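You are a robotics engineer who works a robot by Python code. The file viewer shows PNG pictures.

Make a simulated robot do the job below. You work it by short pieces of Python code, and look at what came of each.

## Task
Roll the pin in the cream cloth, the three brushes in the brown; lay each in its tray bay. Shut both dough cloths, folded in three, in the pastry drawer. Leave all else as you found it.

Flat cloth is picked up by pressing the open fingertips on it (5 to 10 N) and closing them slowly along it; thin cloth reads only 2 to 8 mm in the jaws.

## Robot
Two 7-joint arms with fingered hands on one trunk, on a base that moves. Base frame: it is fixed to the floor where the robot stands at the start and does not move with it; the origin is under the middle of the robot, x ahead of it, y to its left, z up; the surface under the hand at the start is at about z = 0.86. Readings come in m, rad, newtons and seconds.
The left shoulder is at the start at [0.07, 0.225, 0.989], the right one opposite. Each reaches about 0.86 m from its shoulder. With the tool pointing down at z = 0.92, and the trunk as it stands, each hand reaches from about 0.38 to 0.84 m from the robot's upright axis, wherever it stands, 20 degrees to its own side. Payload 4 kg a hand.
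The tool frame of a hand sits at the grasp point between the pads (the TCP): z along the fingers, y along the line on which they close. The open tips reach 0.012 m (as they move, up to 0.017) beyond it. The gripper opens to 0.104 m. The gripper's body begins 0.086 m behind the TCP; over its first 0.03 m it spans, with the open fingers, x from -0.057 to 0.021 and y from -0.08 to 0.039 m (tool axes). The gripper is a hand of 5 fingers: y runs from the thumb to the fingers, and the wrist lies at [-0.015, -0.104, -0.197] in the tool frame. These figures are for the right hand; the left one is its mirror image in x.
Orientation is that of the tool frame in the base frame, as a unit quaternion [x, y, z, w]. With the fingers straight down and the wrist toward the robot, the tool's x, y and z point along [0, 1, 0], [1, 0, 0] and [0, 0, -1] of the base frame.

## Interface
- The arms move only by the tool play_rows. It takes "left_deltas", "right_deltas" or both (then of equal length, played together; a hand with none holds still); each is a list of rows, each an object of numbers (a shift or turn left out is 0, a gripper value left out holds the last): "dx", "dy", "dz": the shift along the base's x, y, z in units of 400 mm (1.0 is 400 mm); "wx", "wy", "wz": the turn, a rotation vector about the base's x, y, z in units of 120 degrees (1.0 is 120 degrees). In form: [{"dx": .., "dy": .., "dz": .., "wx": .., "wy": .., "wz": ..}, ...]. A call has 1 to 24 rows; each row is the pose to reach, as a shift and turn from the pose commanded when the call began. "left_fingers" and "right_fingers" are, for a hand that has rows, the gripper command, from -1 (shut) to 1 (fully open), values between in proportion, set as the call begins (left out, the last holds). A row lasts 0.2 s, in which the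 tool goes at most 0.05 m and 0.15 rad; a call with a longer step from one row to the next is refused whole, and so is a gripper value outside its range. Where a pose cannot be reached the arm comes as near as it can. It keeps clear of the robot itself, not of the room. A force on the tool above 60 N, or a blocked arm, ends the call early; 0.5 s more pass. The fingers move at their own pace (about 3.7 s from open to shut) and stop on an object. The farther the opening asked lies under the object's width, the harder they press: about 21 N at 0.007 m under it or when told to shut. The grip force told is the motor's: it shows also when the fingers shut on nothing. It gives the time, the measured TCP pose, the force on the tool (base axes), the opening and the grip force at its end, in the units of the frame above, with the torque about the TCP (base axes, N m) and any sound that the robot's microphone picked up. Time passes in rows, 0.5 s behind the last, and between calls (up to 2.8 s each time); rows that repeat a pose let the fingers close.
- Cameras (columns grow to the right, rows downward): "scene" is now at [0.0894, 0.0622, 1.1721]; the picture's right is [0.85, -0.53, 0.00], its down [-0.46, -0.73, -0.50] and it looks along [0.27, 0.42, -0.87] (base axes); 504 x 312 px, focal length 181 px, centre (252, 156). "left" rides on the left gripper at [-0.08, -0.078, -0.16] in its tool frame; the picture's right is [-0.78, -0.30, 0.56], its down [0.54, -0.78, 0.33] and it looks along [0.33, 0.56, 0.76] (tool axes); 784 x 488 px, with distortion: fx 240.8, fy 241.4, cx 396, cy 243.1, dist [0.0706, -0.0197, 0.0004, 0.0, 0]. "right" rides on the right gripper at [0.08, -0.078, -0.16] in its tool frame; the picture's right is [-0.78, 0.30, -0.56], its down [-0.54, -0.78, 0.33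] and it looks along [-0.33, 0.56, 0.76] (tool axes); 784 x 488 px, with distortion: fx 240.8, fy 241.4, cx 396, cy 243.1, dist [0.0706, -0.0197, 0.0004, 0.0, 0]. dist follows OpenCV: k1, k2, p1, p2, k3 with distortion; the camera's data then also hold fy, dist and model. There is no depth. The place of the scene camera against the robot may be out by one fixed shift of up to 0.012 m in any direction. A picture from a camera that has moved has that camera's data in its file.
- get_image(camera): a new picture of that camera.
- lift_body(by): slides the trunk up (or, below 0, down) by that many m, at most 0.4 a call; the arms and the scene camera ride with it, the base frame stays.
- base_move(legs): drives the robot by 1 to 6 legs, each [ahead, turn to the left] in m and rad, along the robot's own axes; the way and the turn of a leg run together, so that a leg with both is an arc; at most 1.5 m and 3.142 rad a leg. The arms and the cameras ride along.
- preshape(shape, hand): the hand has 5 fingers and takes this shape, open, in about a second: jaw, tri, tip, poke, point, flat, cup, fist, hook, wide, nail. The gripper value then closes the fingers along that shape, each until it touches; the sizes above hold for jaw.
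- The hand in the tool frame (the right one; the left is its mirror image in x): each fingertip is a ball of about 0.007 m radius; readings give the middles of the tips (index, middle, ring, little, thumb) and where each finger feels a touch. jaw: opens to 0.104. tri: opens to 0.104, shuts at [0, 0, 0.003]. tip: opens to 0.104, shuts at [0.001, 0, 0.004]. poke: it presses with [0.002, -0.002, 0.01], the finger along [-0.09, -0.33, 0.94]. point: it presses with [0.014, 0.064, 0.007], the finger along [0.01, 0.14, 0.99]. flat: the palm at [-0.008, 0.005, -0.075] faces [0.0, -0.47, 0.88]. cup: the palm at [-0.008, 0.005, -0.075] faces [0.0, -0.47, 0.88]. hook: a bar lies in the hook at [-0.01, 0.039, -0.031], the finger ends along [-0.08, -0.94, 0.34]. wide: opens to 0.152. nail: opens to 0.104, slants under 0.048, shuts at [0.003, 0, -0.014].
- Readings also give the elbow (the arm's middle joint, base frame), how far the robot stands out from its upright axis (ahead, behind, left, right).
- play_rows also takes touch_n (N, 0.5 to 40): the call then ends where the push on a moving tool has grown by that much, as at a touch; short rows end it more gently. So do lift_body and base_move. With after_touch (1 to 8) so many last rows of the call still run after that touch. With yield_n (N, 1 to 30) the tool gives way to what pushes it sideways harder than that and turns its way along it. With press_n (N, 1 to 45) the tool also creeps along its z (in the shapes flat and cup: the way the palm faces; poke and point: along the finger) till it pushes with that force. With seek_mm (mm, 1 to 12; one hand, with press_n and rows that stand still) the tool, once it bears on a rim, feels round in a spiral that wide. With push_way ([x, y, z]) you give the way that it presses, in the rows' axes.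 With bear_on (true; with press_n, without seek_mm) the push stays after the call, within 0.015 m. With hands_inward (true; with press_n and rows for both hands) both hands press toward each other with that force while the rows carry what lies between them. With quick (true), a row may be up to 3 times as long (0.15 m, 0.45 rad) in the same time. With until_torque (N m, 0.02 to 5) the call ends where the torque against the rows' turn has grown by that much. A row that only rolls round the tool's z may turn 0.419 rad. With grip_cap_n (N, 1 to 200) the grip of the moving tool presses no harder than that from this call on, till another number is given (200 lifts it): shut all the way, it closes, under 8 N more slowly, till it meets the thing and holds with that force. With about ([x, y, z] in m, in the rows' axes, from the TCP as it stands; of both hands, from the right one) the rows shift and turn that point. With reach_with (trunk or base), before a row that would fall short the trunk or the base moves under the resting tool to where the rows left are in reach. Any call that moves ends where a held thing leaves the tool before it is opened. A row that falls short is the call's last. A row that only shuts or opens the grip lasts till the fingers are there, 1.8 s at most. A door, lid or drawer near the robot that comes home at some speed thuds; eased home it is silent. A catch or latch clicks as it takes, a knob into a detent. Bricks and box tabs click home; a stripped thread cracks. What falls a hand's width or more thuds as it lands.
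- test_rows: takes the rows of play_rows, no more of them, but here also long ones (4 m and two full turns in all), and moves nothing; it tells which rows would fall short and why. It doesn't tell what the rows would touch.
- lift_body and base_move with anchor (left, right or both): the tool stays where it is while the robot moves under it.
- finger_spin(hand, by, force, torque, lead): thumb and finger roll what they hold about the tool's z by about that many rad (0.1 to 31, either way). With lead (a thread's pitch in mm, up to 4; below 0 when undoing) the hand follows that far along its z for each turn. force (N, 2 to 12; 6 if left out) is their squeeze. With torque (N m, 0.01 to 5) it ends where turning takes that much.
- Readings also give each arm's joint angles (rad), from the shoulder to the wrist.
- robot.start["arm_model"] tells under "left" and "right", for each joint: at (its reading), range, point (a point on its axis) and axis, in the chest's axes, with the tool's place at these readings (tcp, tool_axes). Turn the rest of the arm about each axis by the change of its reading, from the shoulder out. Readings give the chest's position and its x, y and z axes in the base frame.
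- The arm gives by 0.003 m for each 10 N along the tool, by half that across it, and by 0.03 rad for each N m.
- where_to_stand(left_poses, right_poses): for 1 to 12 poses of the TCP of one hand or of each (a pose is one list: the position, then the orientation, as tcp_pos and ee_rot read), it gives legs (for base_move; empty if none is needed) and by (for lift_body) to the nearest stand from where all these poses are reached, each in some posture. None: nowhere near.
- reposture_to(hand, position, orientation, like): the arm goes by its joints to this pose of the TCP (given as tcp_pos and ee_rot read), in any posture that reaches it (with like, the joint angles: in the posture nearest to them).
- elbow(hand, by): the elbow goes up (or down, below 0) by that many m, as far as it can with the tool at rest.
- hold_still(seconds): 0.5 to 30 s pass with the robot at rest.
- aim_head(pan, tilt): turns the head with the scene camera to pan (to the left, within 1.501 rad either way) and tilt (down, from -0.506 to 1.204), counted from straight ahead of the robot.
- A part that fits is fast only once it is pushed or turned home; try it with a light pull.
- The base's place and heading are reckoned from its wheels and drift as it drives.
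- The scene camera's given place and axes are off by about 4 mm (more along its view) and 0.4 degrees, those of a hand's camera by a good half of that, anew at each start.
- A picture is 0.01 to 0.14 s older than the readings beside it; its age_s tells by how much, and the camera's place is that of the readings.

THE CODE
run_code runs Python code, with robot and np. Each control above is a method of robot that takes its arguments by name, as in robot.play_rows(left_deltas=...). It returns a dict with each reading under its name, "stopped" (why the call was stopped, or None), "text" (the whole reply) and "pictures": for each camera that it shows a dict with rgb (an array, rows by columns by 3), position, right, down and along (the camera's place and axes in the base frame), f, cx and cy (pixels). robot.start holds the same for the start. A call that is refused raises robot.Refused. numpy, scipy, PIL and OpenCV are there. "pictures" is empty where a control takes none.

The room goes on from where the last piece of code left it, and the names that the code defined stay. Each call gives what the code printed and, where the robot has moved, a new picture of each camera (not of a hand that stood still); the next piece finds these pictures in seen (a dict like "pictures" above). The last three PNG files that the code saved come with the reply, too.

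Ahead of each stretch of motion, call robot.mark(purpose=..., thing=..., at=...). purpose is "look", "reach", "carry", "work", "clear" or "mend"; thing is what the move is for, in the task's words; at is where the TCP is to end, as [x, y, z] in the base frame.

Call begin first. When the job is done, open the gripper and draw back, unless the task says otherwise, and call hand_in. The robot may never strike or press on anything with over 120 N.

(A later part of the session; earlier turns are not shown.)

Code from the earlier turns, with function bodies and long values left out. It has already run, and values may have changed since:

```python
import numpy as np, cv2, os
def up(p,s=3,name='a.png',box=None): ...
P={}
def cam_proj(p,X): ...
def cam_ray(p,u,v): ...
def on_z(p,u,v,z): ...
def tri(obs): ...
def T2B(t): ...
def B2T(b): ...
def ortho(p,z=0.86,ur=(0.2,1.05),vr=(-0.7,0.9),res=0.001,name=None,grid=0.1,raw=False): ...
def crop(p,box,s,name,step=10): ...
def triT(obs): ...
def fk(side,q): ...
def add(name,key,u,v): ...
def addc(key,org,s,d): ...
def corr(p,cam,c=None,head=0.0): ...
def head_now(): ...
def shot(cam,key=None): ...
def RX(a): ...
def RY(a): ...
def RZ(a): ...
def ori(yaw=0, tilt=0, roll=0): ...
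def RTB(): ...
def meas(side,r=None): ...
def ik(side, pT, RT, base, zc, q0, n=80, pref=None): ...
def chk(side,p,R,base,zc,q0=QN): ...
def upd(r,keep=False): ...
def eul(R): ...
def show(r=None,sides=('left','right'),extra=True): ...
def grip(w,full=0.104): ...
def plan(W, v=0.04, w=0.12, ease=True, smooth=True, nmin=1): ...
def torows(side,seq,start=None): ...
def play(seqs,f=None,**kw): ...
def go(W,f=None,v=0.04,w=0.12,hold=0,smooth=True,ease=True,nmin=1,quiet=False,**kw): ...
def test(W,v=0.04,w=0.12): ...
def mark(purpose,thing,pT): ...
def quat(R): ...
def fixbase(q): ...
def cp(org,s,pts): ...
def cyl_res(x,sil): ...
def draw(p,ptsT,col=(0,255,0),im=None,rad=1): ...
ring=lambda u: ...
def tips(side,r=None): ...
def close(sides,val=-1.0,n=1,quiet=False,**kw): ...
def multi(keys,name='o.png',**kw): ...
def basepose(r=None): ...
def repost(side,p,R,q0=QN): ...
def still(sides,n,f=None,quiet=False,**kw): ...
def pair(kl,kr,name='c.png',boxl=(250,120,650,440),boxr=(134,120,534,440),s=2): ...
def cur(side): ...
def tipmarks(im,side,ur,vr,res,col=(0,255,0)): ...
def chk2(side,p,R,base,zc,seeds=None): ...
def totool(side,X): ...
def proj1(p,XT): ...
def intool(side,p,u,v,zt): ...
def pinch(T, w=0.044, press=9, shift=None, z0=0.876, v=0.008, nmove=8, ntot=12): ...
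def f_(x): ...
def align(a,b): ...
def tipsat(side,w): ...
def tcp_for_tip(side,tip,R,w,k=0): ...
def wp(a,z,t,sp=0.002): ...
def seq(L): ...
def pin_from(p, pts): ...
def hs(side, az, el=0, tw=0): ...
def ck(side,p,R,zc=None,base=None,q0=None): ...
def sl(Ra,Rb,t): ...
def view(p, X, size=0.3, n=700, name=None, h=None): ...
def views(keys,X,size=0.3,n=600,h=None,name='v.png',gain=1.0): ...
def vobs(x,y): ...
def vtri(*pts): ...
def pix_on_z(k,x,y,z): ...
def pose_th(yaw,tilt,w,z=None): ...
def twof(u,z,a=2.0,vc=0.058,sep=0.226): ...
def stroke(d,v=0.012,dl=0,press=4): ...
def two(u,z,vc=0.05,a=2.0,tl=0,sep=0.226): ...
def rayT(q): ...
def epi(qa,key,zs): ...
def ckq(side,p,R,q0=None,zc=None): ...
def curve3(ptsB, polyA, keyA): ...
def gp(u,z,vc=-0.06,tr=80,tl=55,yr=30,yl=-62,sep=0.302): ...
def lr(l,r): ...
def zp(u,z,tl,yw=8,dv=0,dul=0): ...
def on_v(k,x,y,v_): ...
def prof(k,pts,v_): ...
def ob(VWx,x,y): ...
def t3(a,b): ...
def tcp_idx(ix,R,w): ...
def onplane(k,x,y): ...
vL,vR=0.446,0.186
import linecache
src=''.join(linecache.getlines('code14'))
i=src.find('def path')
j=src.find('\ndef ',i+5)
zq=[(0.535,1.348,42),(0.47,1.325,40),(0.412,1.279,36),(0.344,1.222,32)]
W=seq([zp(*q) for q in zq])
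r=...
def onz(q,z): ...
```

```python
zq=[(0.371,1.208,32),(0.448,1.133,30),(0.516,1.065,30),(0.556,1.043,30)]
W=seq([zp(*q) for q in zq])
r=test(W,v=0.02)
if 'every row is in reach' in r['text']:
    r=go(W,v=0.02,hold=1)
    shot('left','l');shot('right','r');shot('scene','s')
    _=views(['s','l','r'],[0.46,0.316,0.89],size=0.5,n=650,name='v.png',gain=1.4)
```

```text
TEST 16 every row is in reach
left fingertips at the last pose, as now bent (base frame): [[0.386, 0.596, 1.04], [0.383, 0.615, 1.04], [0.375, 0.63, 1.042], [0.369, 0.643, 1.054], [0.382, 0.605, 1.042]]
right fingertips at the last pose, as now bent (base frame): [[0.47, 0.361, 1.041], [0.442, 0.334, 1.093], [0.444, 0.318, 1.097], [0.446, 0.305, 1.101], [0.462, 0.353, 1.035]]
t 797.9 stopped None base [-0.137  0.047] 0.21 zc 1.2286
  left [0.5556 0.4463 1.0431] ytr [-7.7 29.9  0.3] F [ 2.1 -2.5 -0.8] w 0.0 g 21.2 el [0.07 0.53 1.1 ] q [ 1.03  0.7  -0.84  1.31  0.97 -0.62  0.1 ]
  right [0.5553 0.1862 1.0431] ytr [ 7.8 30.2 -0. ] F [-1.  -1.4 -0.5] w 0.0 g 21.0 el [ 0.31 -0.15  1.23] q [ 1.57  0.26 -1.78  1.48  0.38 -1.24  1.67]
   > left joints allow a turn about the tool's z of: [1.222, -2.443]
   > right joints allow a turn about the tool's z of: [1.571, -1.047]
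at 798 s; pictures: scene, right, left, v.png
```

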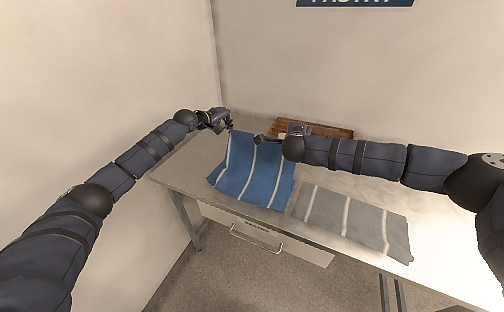

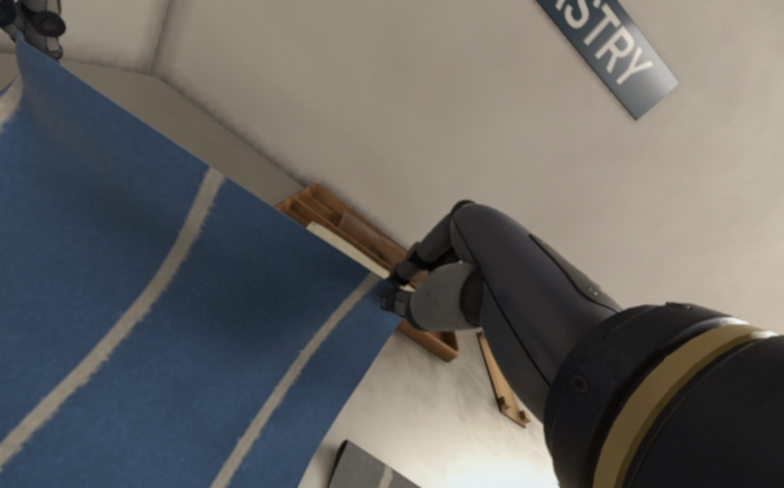

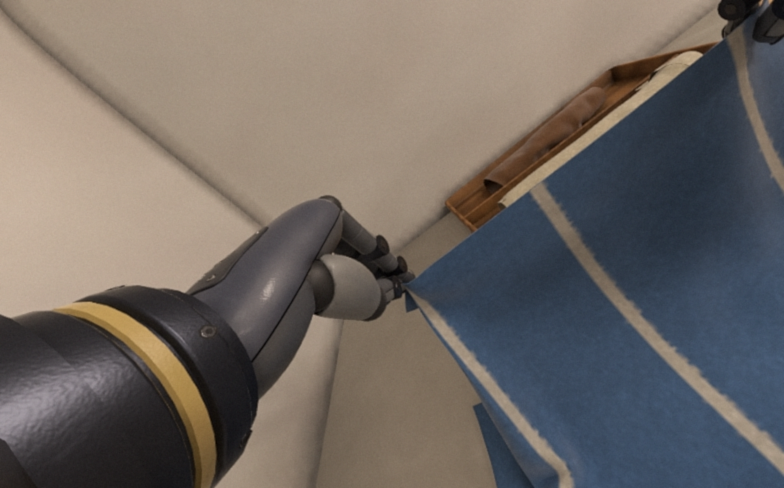

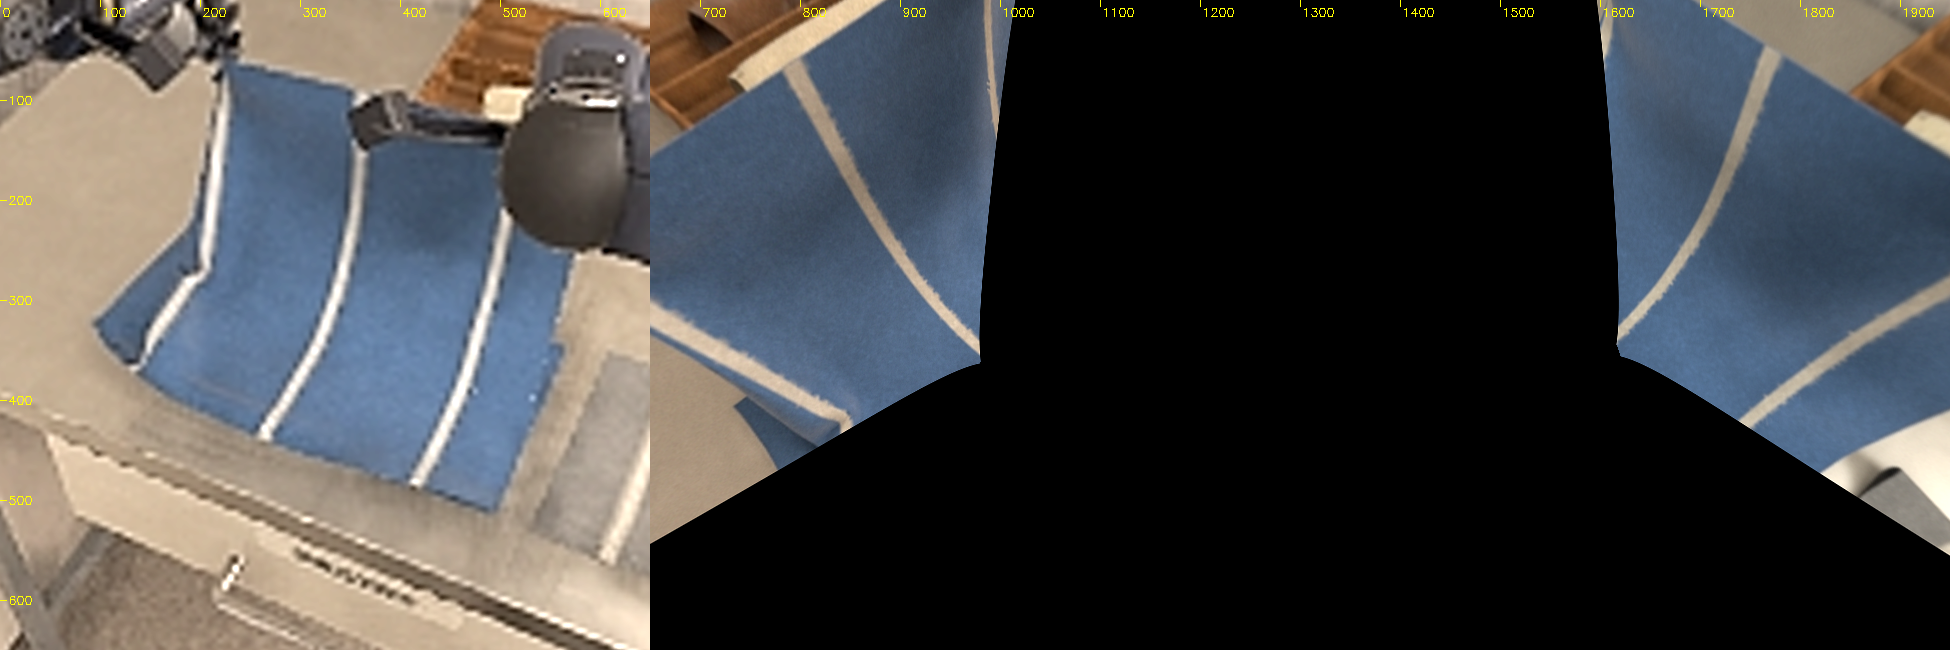

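```python
multi(['s','l'],z=0.865,ur=(0.3,0.65),vr=(0.08,0.58),res=0.0006,grid=0.05,name='o.png')
crop(P['l'],(380,260,600,488),4.5,'a.png',step=20)
crop(P['s'],(195,115,260,205),11,'b.png')
```

```text
at 798 s; pictures: o.png, a.png, b.png
```

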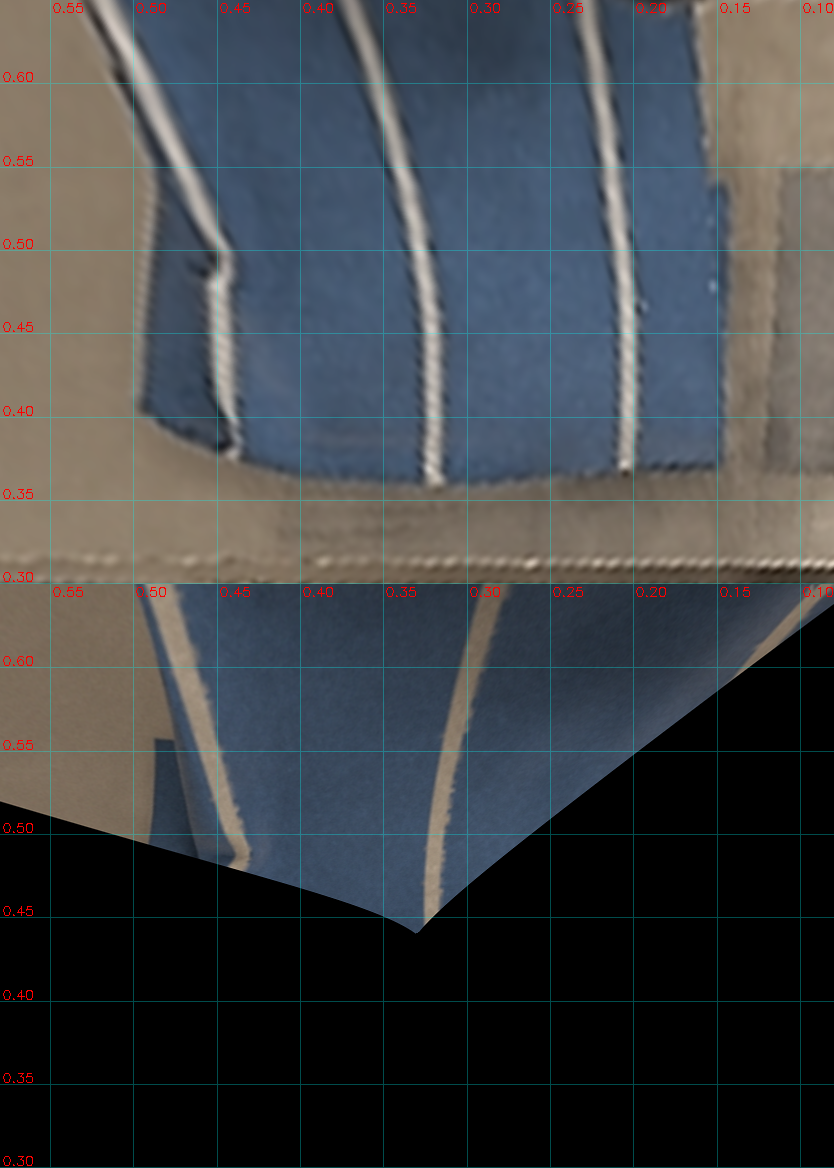

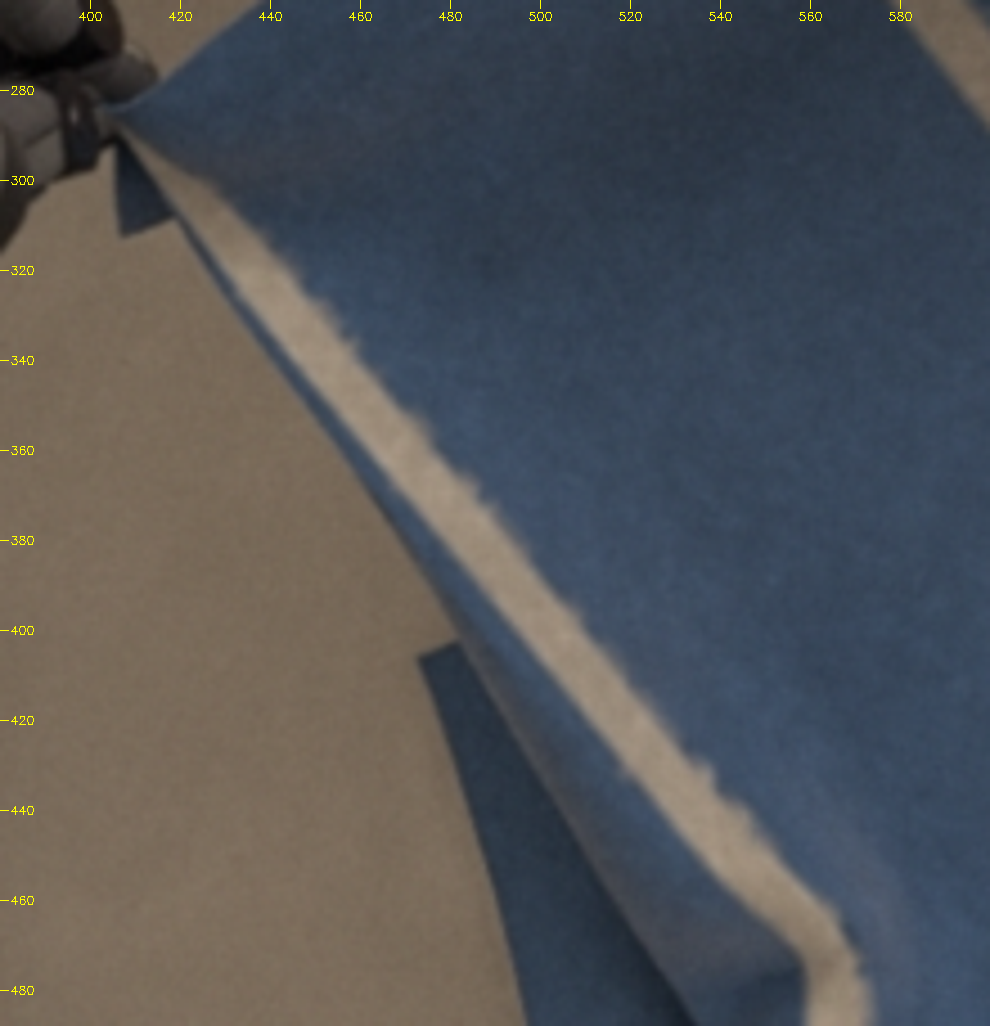

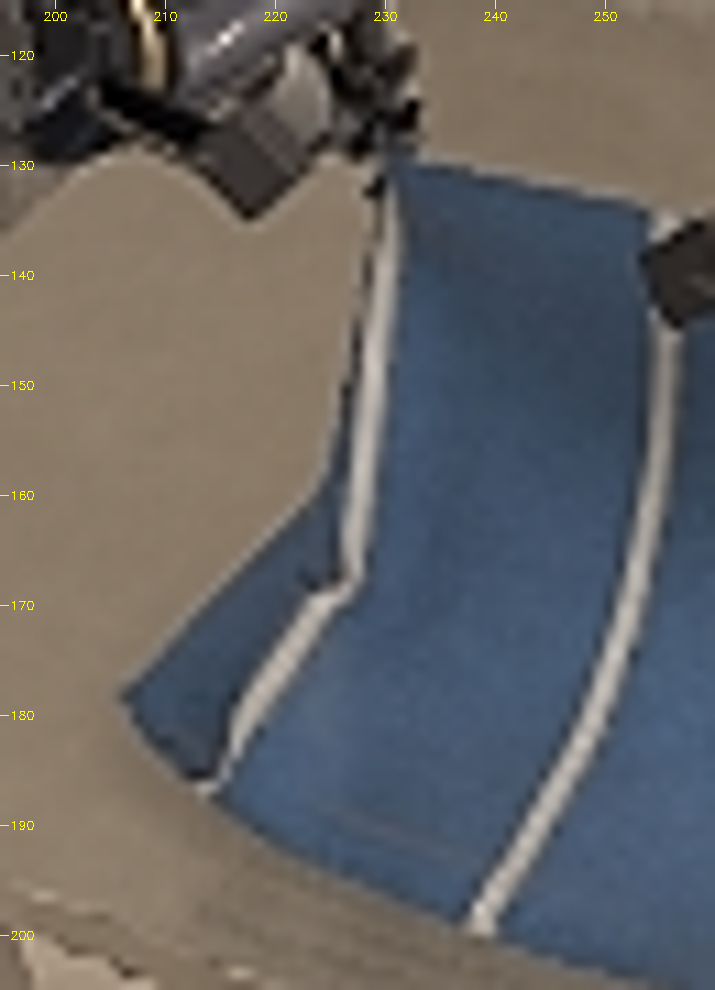

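```python
def zp2(u,z,tl,tr,yr=8,vl=None,vr=None): return {'left':([u,vl or vL,z],ori(-8,tl)),'right':([u,vr or vR,z],ori(yr,tr))}
zq=[(0.505,1.09,30,30),(0.475,1.072,35,33),(0.41,1.003,46,40,12),(0.335,0.922,62,47,16),(0.284,0.876,76,50,20)]
W=seq([zp2(*q) for q in zq])
r=test(W,v=0.025)
if 'every row is in reach' in r['text']:
    mark('mend','blue dough cloth',[0.284,0.446,0.876])
    r=go(W,v=0.025,hold=1)
    shot('left','l');shot('right','r');shot('scene','s')
    _=views(['s','l'],[0.33,0.45,0.87],size=0.25,n=750,name='v.png',gain=1.5)
```

```text
TEST 17 every row is in reach
left fingertips at the last pose, as now bent (base frame): [[0.13, 0.508, 0.877], [0.127, 0.527, 0.877], [0.119, 0.541, 0.875], [0.106, 0.553, 0.881], [0.125, 0.517, 0.876]]
right fingertips at the last pose, as now bent (base frame): [[0.212, 0.274, 0.876], [0.179, 0.232, 0.912], [0.184, 0.216, 0.914], [0.187, 0.203, 0.917], [0.209, 0.266, 0.868]]
t 802.0 stopped None base [-0.137  0.047] 0.21 zc 1.2286
  left [0.2842 0.446  0.875 ] ytr [-8.7 75.9  0.4] F [ 4.8 -3.   0.3] w 0.0 g 20.8 el [-0.21  0.44  0.96] q [-0.26  0.58 -0.13  1.5   0.2   0.83  0.35]
  right [0.2841 0.186  0.8761] ytr [20.2 49.8 -0.2] F [-0.2 -0.6  0.1] w 0.0 g 21.0 el [ 0.23 -0.16  1.02] q [ 0.89  0.22 -2.02  1.87 -0.73 -1.77  1.85]
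   > left joints allow a turn about the tool's z of: [3.491, -1.222]
   > right joints allow a turn about the tool's z of: [1.396, -2.618]
at 802 s; pictures: scene, right, left, v.png
```

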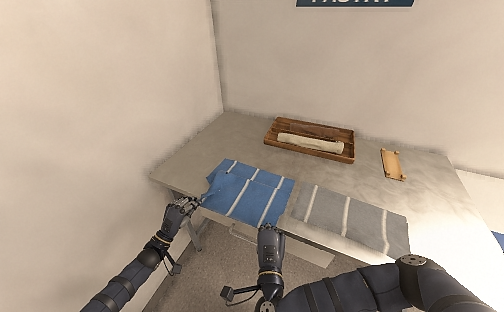

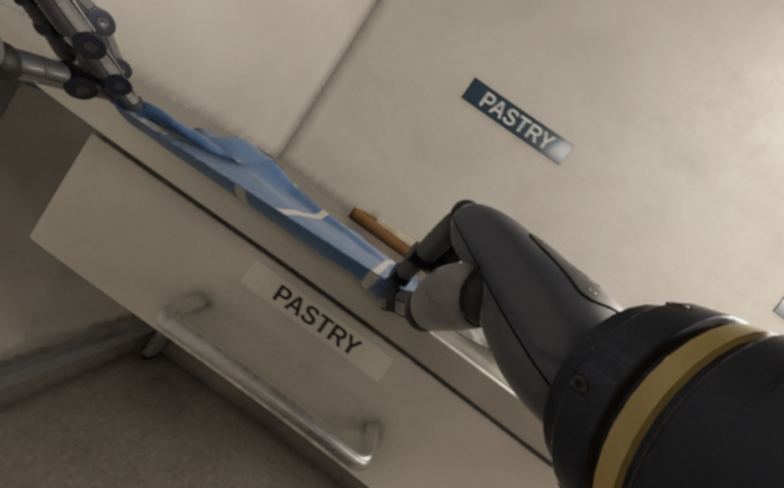

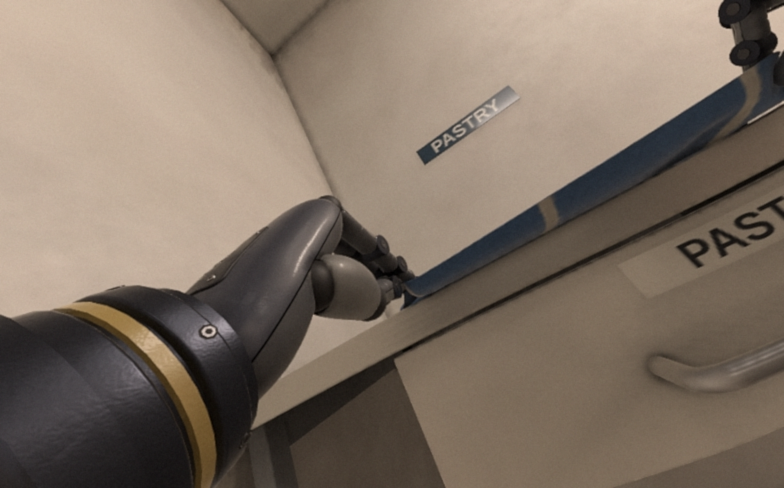

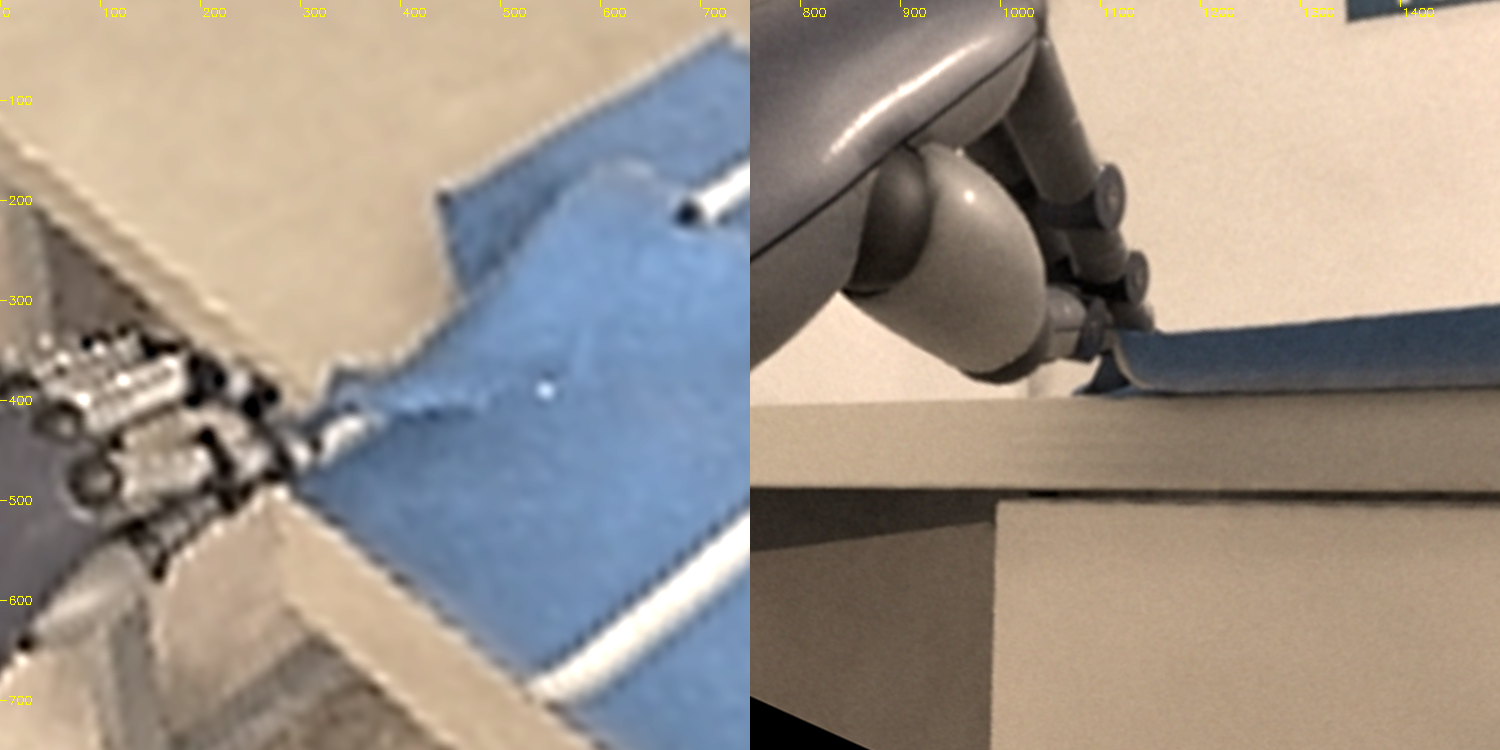

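```python
_=views(['s','l','r'],[0.32,0.46,0.87],size=0.14,n=650,name='v.png',gain=1.6)
multi(['s'],z=0.868,ur=(0.24,0.6),vr=(0.1,0.56),res=0.0005,grid=0.05,name='o.png')
```

```text
at 802 s; pictures: v.png, o.png
```

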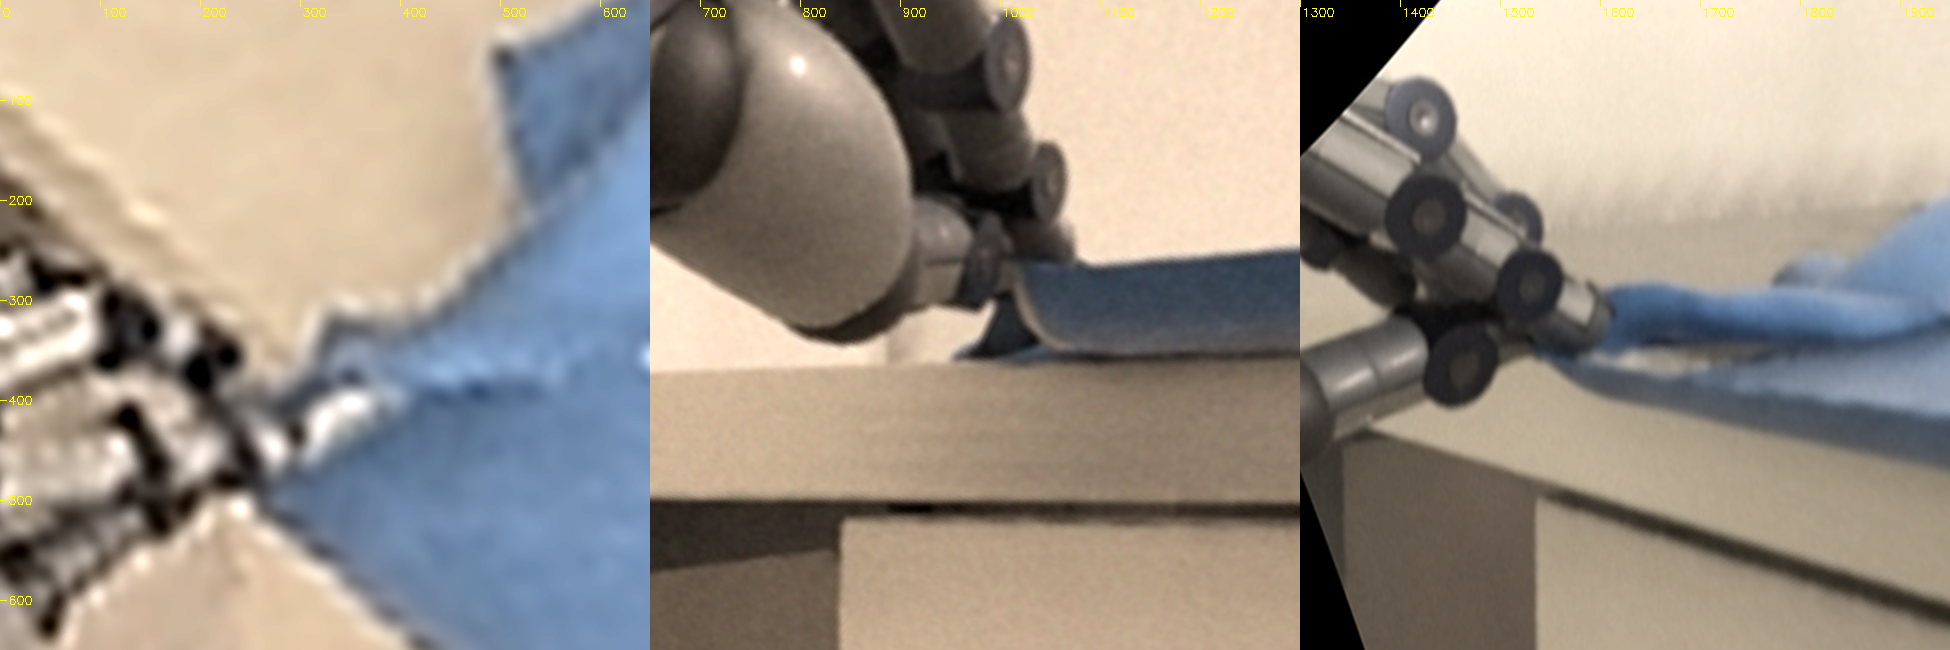

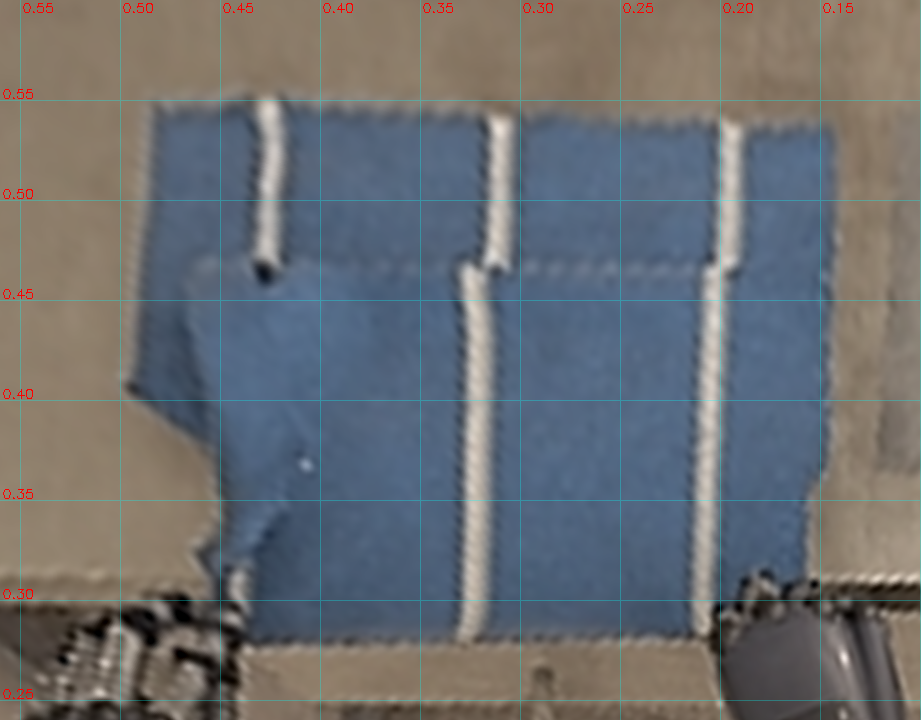

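```python
r=go({'left':[([0.258,0.446,0.866],ori(-8,84))]},v=0.012,quiet=True)
r=go({'left':[([0.252,0.446,0.858],ori(-8,86)),([0.235,0.46,0.85],ori(-8,88))]},f={'left':grip(0.055)},v=0.005,hold=3)
shot('left','l');shot('right','r');shot('scene','s')
_=views(['s','l','r'],[0.30,0.46,0.855],size=0.16,n=650,name='v.png',gain=1.6)
```

```text
t 805.6 stopped None base [-0.137  0.047] 0.21 zc 1.2286
  left [0.2351 0.4608 0.8497] ytr [-0.2 88.  -7.7] F [ 2.8 -1.8 -0.3] w 0.0546 g 0.0 el [-0.2   0.42  0.94] q [-0.23  0.5  -0.13  1.22  0.2   1.27  0.36]
   > left_mean force: [3.46, -1.1, -0.27]
   > right_mean force: [0.73, -1.73, 0.55]
   > left joints allow a turn about the tool's z of: [2.618, -1.745]
at 806 s; pictures: scene, left, v.png
```

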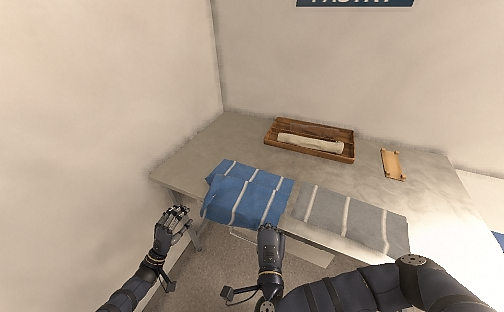

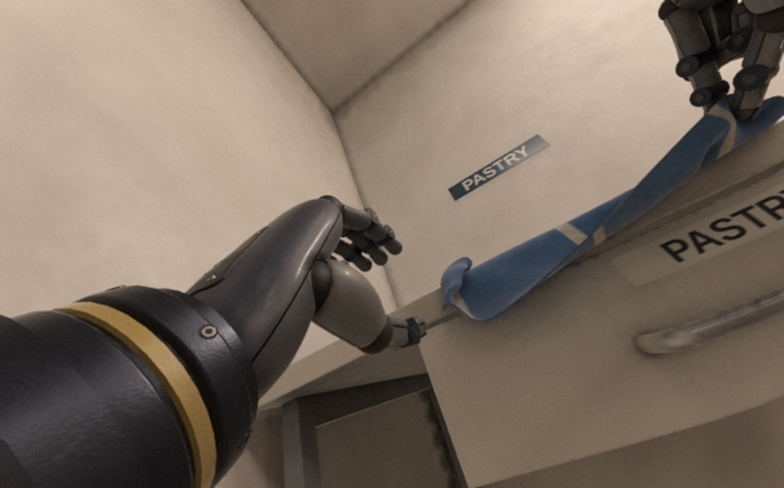

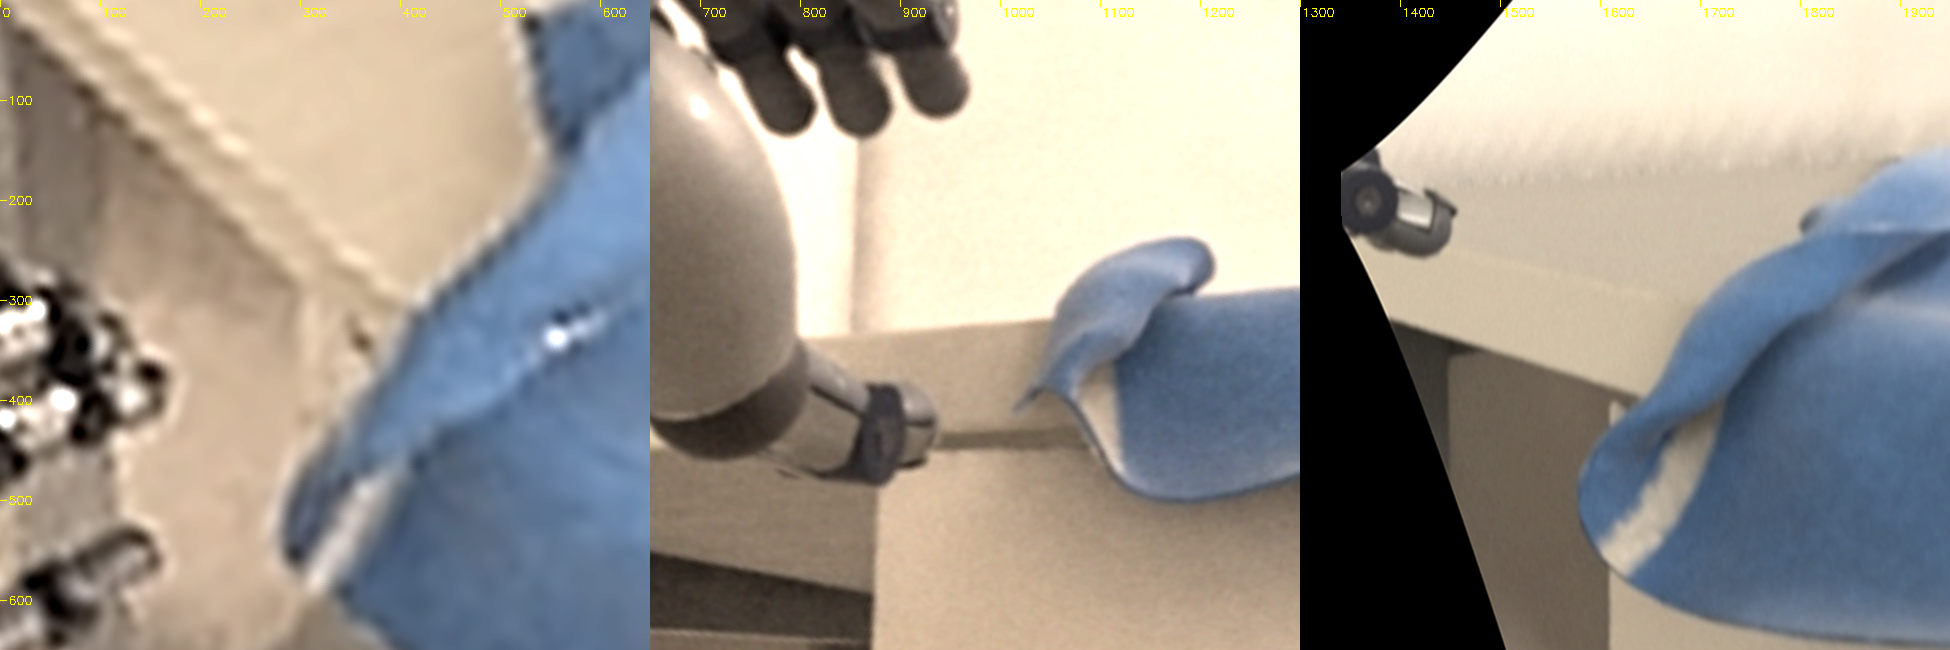

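```python
print('stripe end',vtri((1100,445),(1615,562),(315,590)))
print('bend',vtri((1068,392),(1580,490),(290,545)))
print('tip',vtri((1015,408),(355,335)))
for q in [(1015,408),(1040,387),(1055,320)]:
    o,d=rayT(q); print(q,[(o+d*(u-o[0])/d[0]).round(3) for u in (0.27,0.285,0.30,0.315)])
print(tips('left').round(3))
_=views(['l'],[0.29,0.44,0.845],size=0.08,n=900,name='w.png',gain=1.7)
```

```text
stripe end (array([0.2658, 0.4234, 0.8143]), array([4.6, 4.7, 0.3]))
bend (array([0.2639, 0.4308, 0.827 ]), array([1.2, 1.1, 0.2]))
tip (array([0.3125, 0.4572, 0.8385]), array([4.7, 1.2]))
(1015, 408) [array([0.27 , 0.444, 0.826]), array([0.285, 0.447, 0.83 ]), array([0.3  , 0.45 , 0.833]), array([0.315, 0.453, 0.837])]
(1040, 387) [array([0.27 , 0.439, 0.83 ]), array([0.285, 0.441, 0.834]), array([0.3  , 0.444, 0.838]), array([0.315, 0.447, 0.842])]
(1055, 320) [array([0.27 , 0.435, 0.845]), array([0.285, 0.437, 0.85 ]), array([0.3  , 0.44 , 0.855]), array([0.315, 0.442, 0.86 ])]
[[0.24  0.454 0.885]
 [0.242 0.471 0.883]
 [0.24  0.488 0.885]
 [0.23  0.505 0.887]
 [0.238 0.46  0.814]]
at 806 s; pictures: w.png
```

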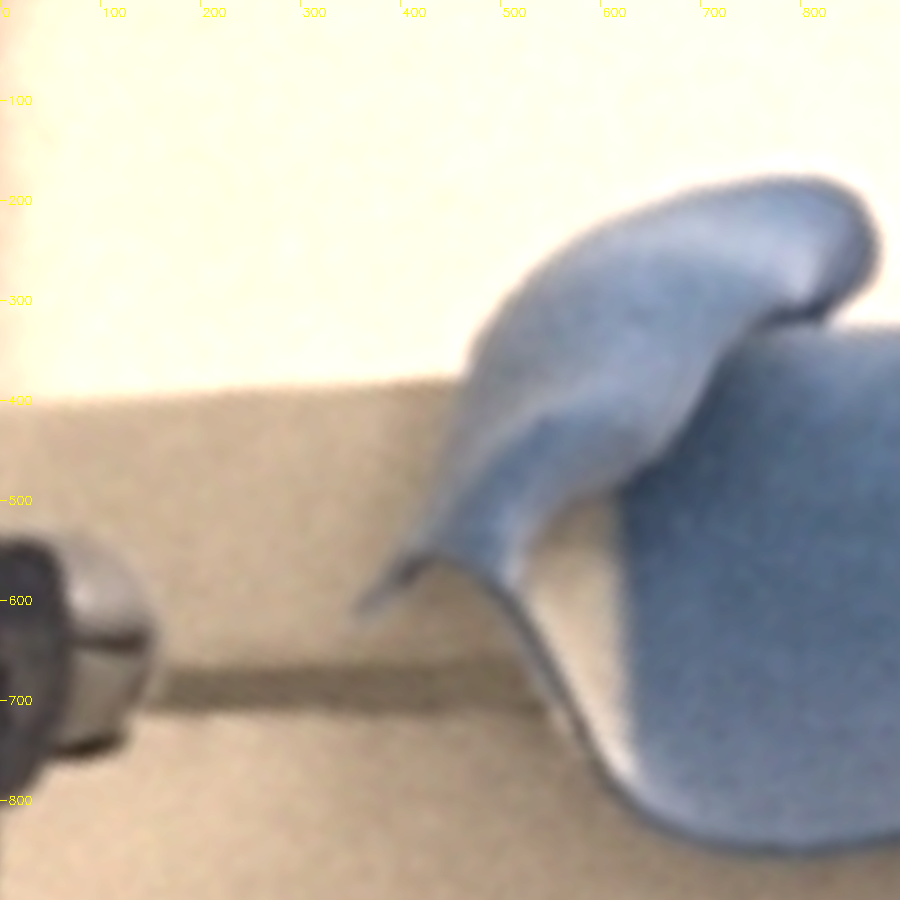

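```python
P['l_a']=P['l']
def lvl(az,roll,el=0):
    # level fingers to azimuth az; tool y up, rolled by 'roll' deg toward the left (+)
    z=np.array([np.cos(np.radians(az))*np.cos(np.radians(el)),np.sin(np.radians(az))*np.cos(np.radians(el)),np.sin(np.radians(el))])
    up=np.array([0,0,1.])-z*z[2]; up/=np.linalg.norm(up); lf=np.cross(up,z)
    y=up*np.cos(np.radians(roll))+lf*np.sin(np.radians(roll))
    return np.stack([np.cross(y,z),y,z],1)
RA=lvl(-35,22,-5)
tg=np.array([0.287,0.444,0.833])
W={'left':[(tg-0.042*RA[:,2],RA)]}
r=test(W)
if 'every row is in reach' in r['text']:
    mark('mend','blue dough cloth',tg)
    upd(robot.preshape(shape='tip',hand='left'))
    r=go(W,f={'left':grip(0.03)},v=0.01,w=0.07,hold=2)
    print(tips('left')[[0,4]].round(3))
    shot('left','l');shot('right','r');shot('scene','s')
    _=views(['l_a','l','s'],[0.29,0.44,0.84],size=0.10,n=650,name='v.png',gain=1.6)
```

```text
TEST 6 every row is in reach
left fingertips at the last pose, as now bent (base frame): [[0.097, 0.529, 0.871], [0.1, 0.544, 0.864], [0.1, 0.56, 0.859], [0.093, 0.578, 0.856], [0.084, 0.511, 0.804]]
t 809.2 stopped None base [-0.137  0.047] 0.21 zc 1.2286
  left [0.2526 0.4678 0.8365] ytr [ 42.9  67.7 -77. ] F [ 3.  -2.8  0.7] w 0.03 g 0.0 el [-0.14  0.47  0.96] q [-0.01  0.64 -0.37  0.96  0.19  1.37  0.97]
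   > left_mean force: [3.02, -1.8, 0.27]
   > right_mean force: [0.71, -1.71, 0.53]
   > left joints allow a turn about the tool's z of: [6.283, -4.712]
[[0.262 0.471 0.857]
 [0.249 0.459 0.814]]
at 809 s; pictures: scene, left, v.png
```

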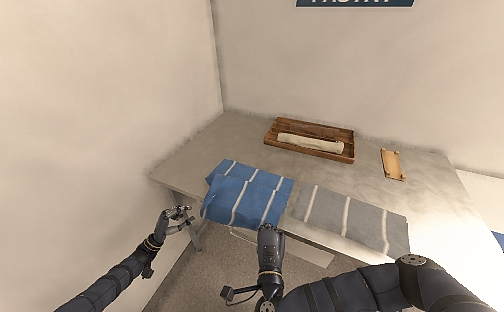

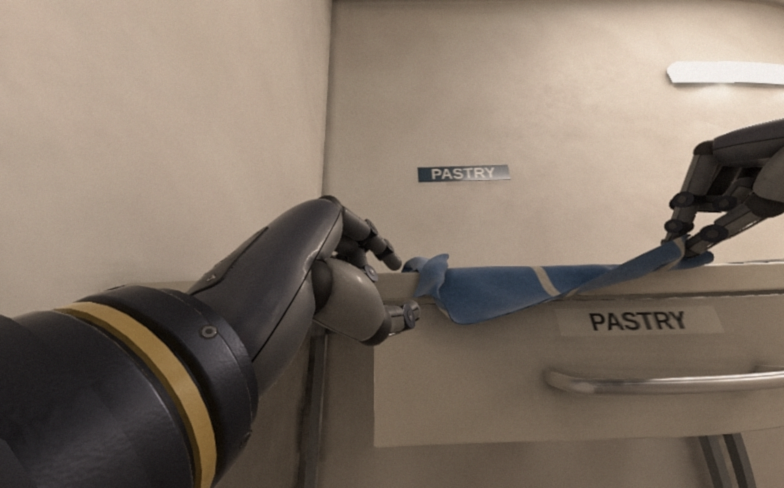

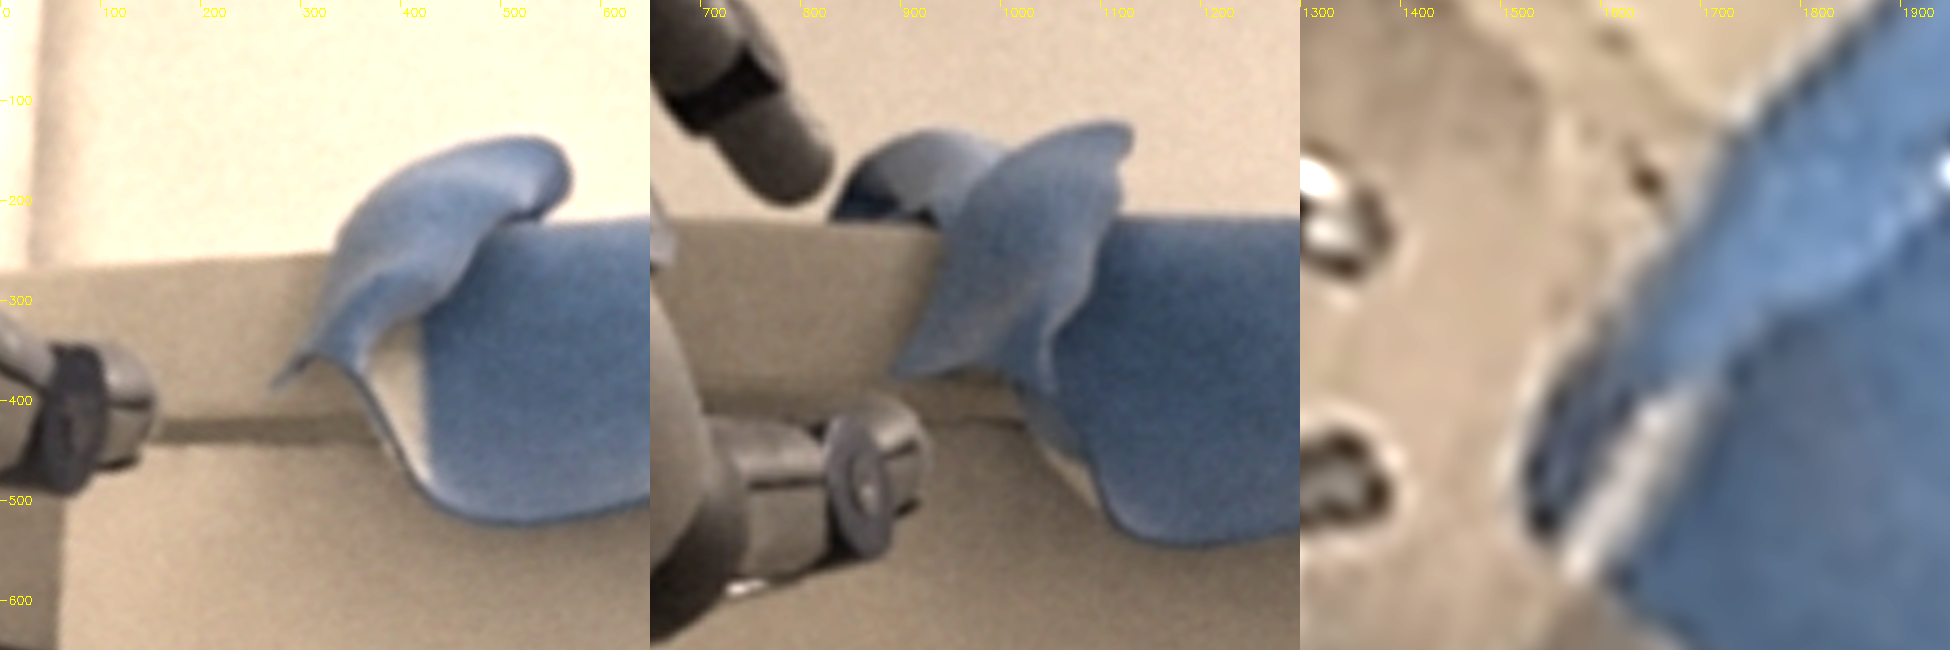

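```python
print('tip',vtri((272,389),(889,378)))
print('tip+s',vtri((272,389),(889,378),(1645,180)))
print('short edge'); curve3([(930,374),(970,365),(1010,367),(1040,380),(1060,410)],[(272,389),(295,365),(315,355),(340,362),(362,385),(385,430),(420,490)],'l_a')
print('long edge'); curve3([(915,335),(935,280),(945,230)],[(272,389),(305,345),(322,300),(335,250),(350,215)],'l_a')
print(onz((600,222),0.86), [ (lambda o,d:(o+d*(0.86-o[2])/d[2]).round(3))(*rayT(q)) for q in [(100,263),(700,220),(1250,215)]])
print(P['l']['position'], B2T(np.array(P['l']['position'])), B2T(np.array(P['l_a']['position'])))
```

```text
tip (array([0.3058, 0.4516, 0.8336]), array([0.4, 0.4]))
tip+s (array([0.312 , 0.4546, 0.8362]), array([2. , 4.1, 1.5]))
short edge
(930, 374) [0.2914 0.4467 0.8323] 0.0 [283. 377.]
(970, 365) [0.2833 0.4416 0.8329] 0.0 [306. 359.]
(1010, 367) [0.2806 0.4362 0.832 ] 0.8 [338. 361.]
(1040, 380) [0.2652 0.4347 0.8285] 1.0 [331. 359.]
(1060, 410) [0.2467 0.4355 0.8231] 0.0 [301. 362.]
long edge
(915, 335) [0.3084 0.4472 0.8407] 0.0 [300. 352.]
(935, 280) [0.3097 0.4438 0.8502] 0.0 [322. 298.]
(945, 230) [0.3116 0.4419 0.8592] 0.0 [335. 250.]
[0.307 0.397 0.86 ] [array([0.314, 0.484, 0.86 ]), array([0.313, 0.483, 0.86 ]), array([0.296, 0.393, 0.86 ])]
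[-0.0986  0.4672  0.8062] [0.0581 0.4739 0.8062] [0.0625 0.4009 0.7756]
at 809 s; pictures: none, as the robot has not moved
```

```python
RA=lvl(-22,35,0); w_=0.022
def tcp_th(th,R,w): return np.array(th,float)-R@np.array([0,-(0.0065+0.545*w),0.0027])
W={'left':[(tcp_th([0.272,0.449,0.815],RA,w_),RA),(tcp_th([0.2915,0.437,0.818],RA,w_),RA)]}
r=go(W,f={'left':grip(w_)},v=0.007,w=0.06,hold=2)
print(tips('left')[[0,4]].round(4))
shot('left','l');shot('right','r');shot('scene','s')
_=views(['l','r','s'],[0.29,0.44,0.84],size=0.09,n=650,name='v.png',gain=1.6)
```

```text
t 811.7 stopped None base [-0.137  0.047] 0.21 zc 1.2286
  left [0.2932 0.4475 0.8328] ytr [ 67.6  54.8 -89.7] F [ 2.3 -3.7  1.7] w 0.0226 g 0.0 el [-0.15  0.42  0.93] q [-0.06  0.46 -0.28  1.1   0.36  1.13  0.88]
   > left_mean force: [3.57, -2.73, 1.5]
   > right_mean force: [0.71, -1.74, 0.53]
   > left joints allow a turn about the tool's z of: [3.665, -4.189]
[[0.3006 0.4558 0.8479]
 [0.2919 0.4364 0.8169]]
at 812 s; pictures: scene, left, v.png
```

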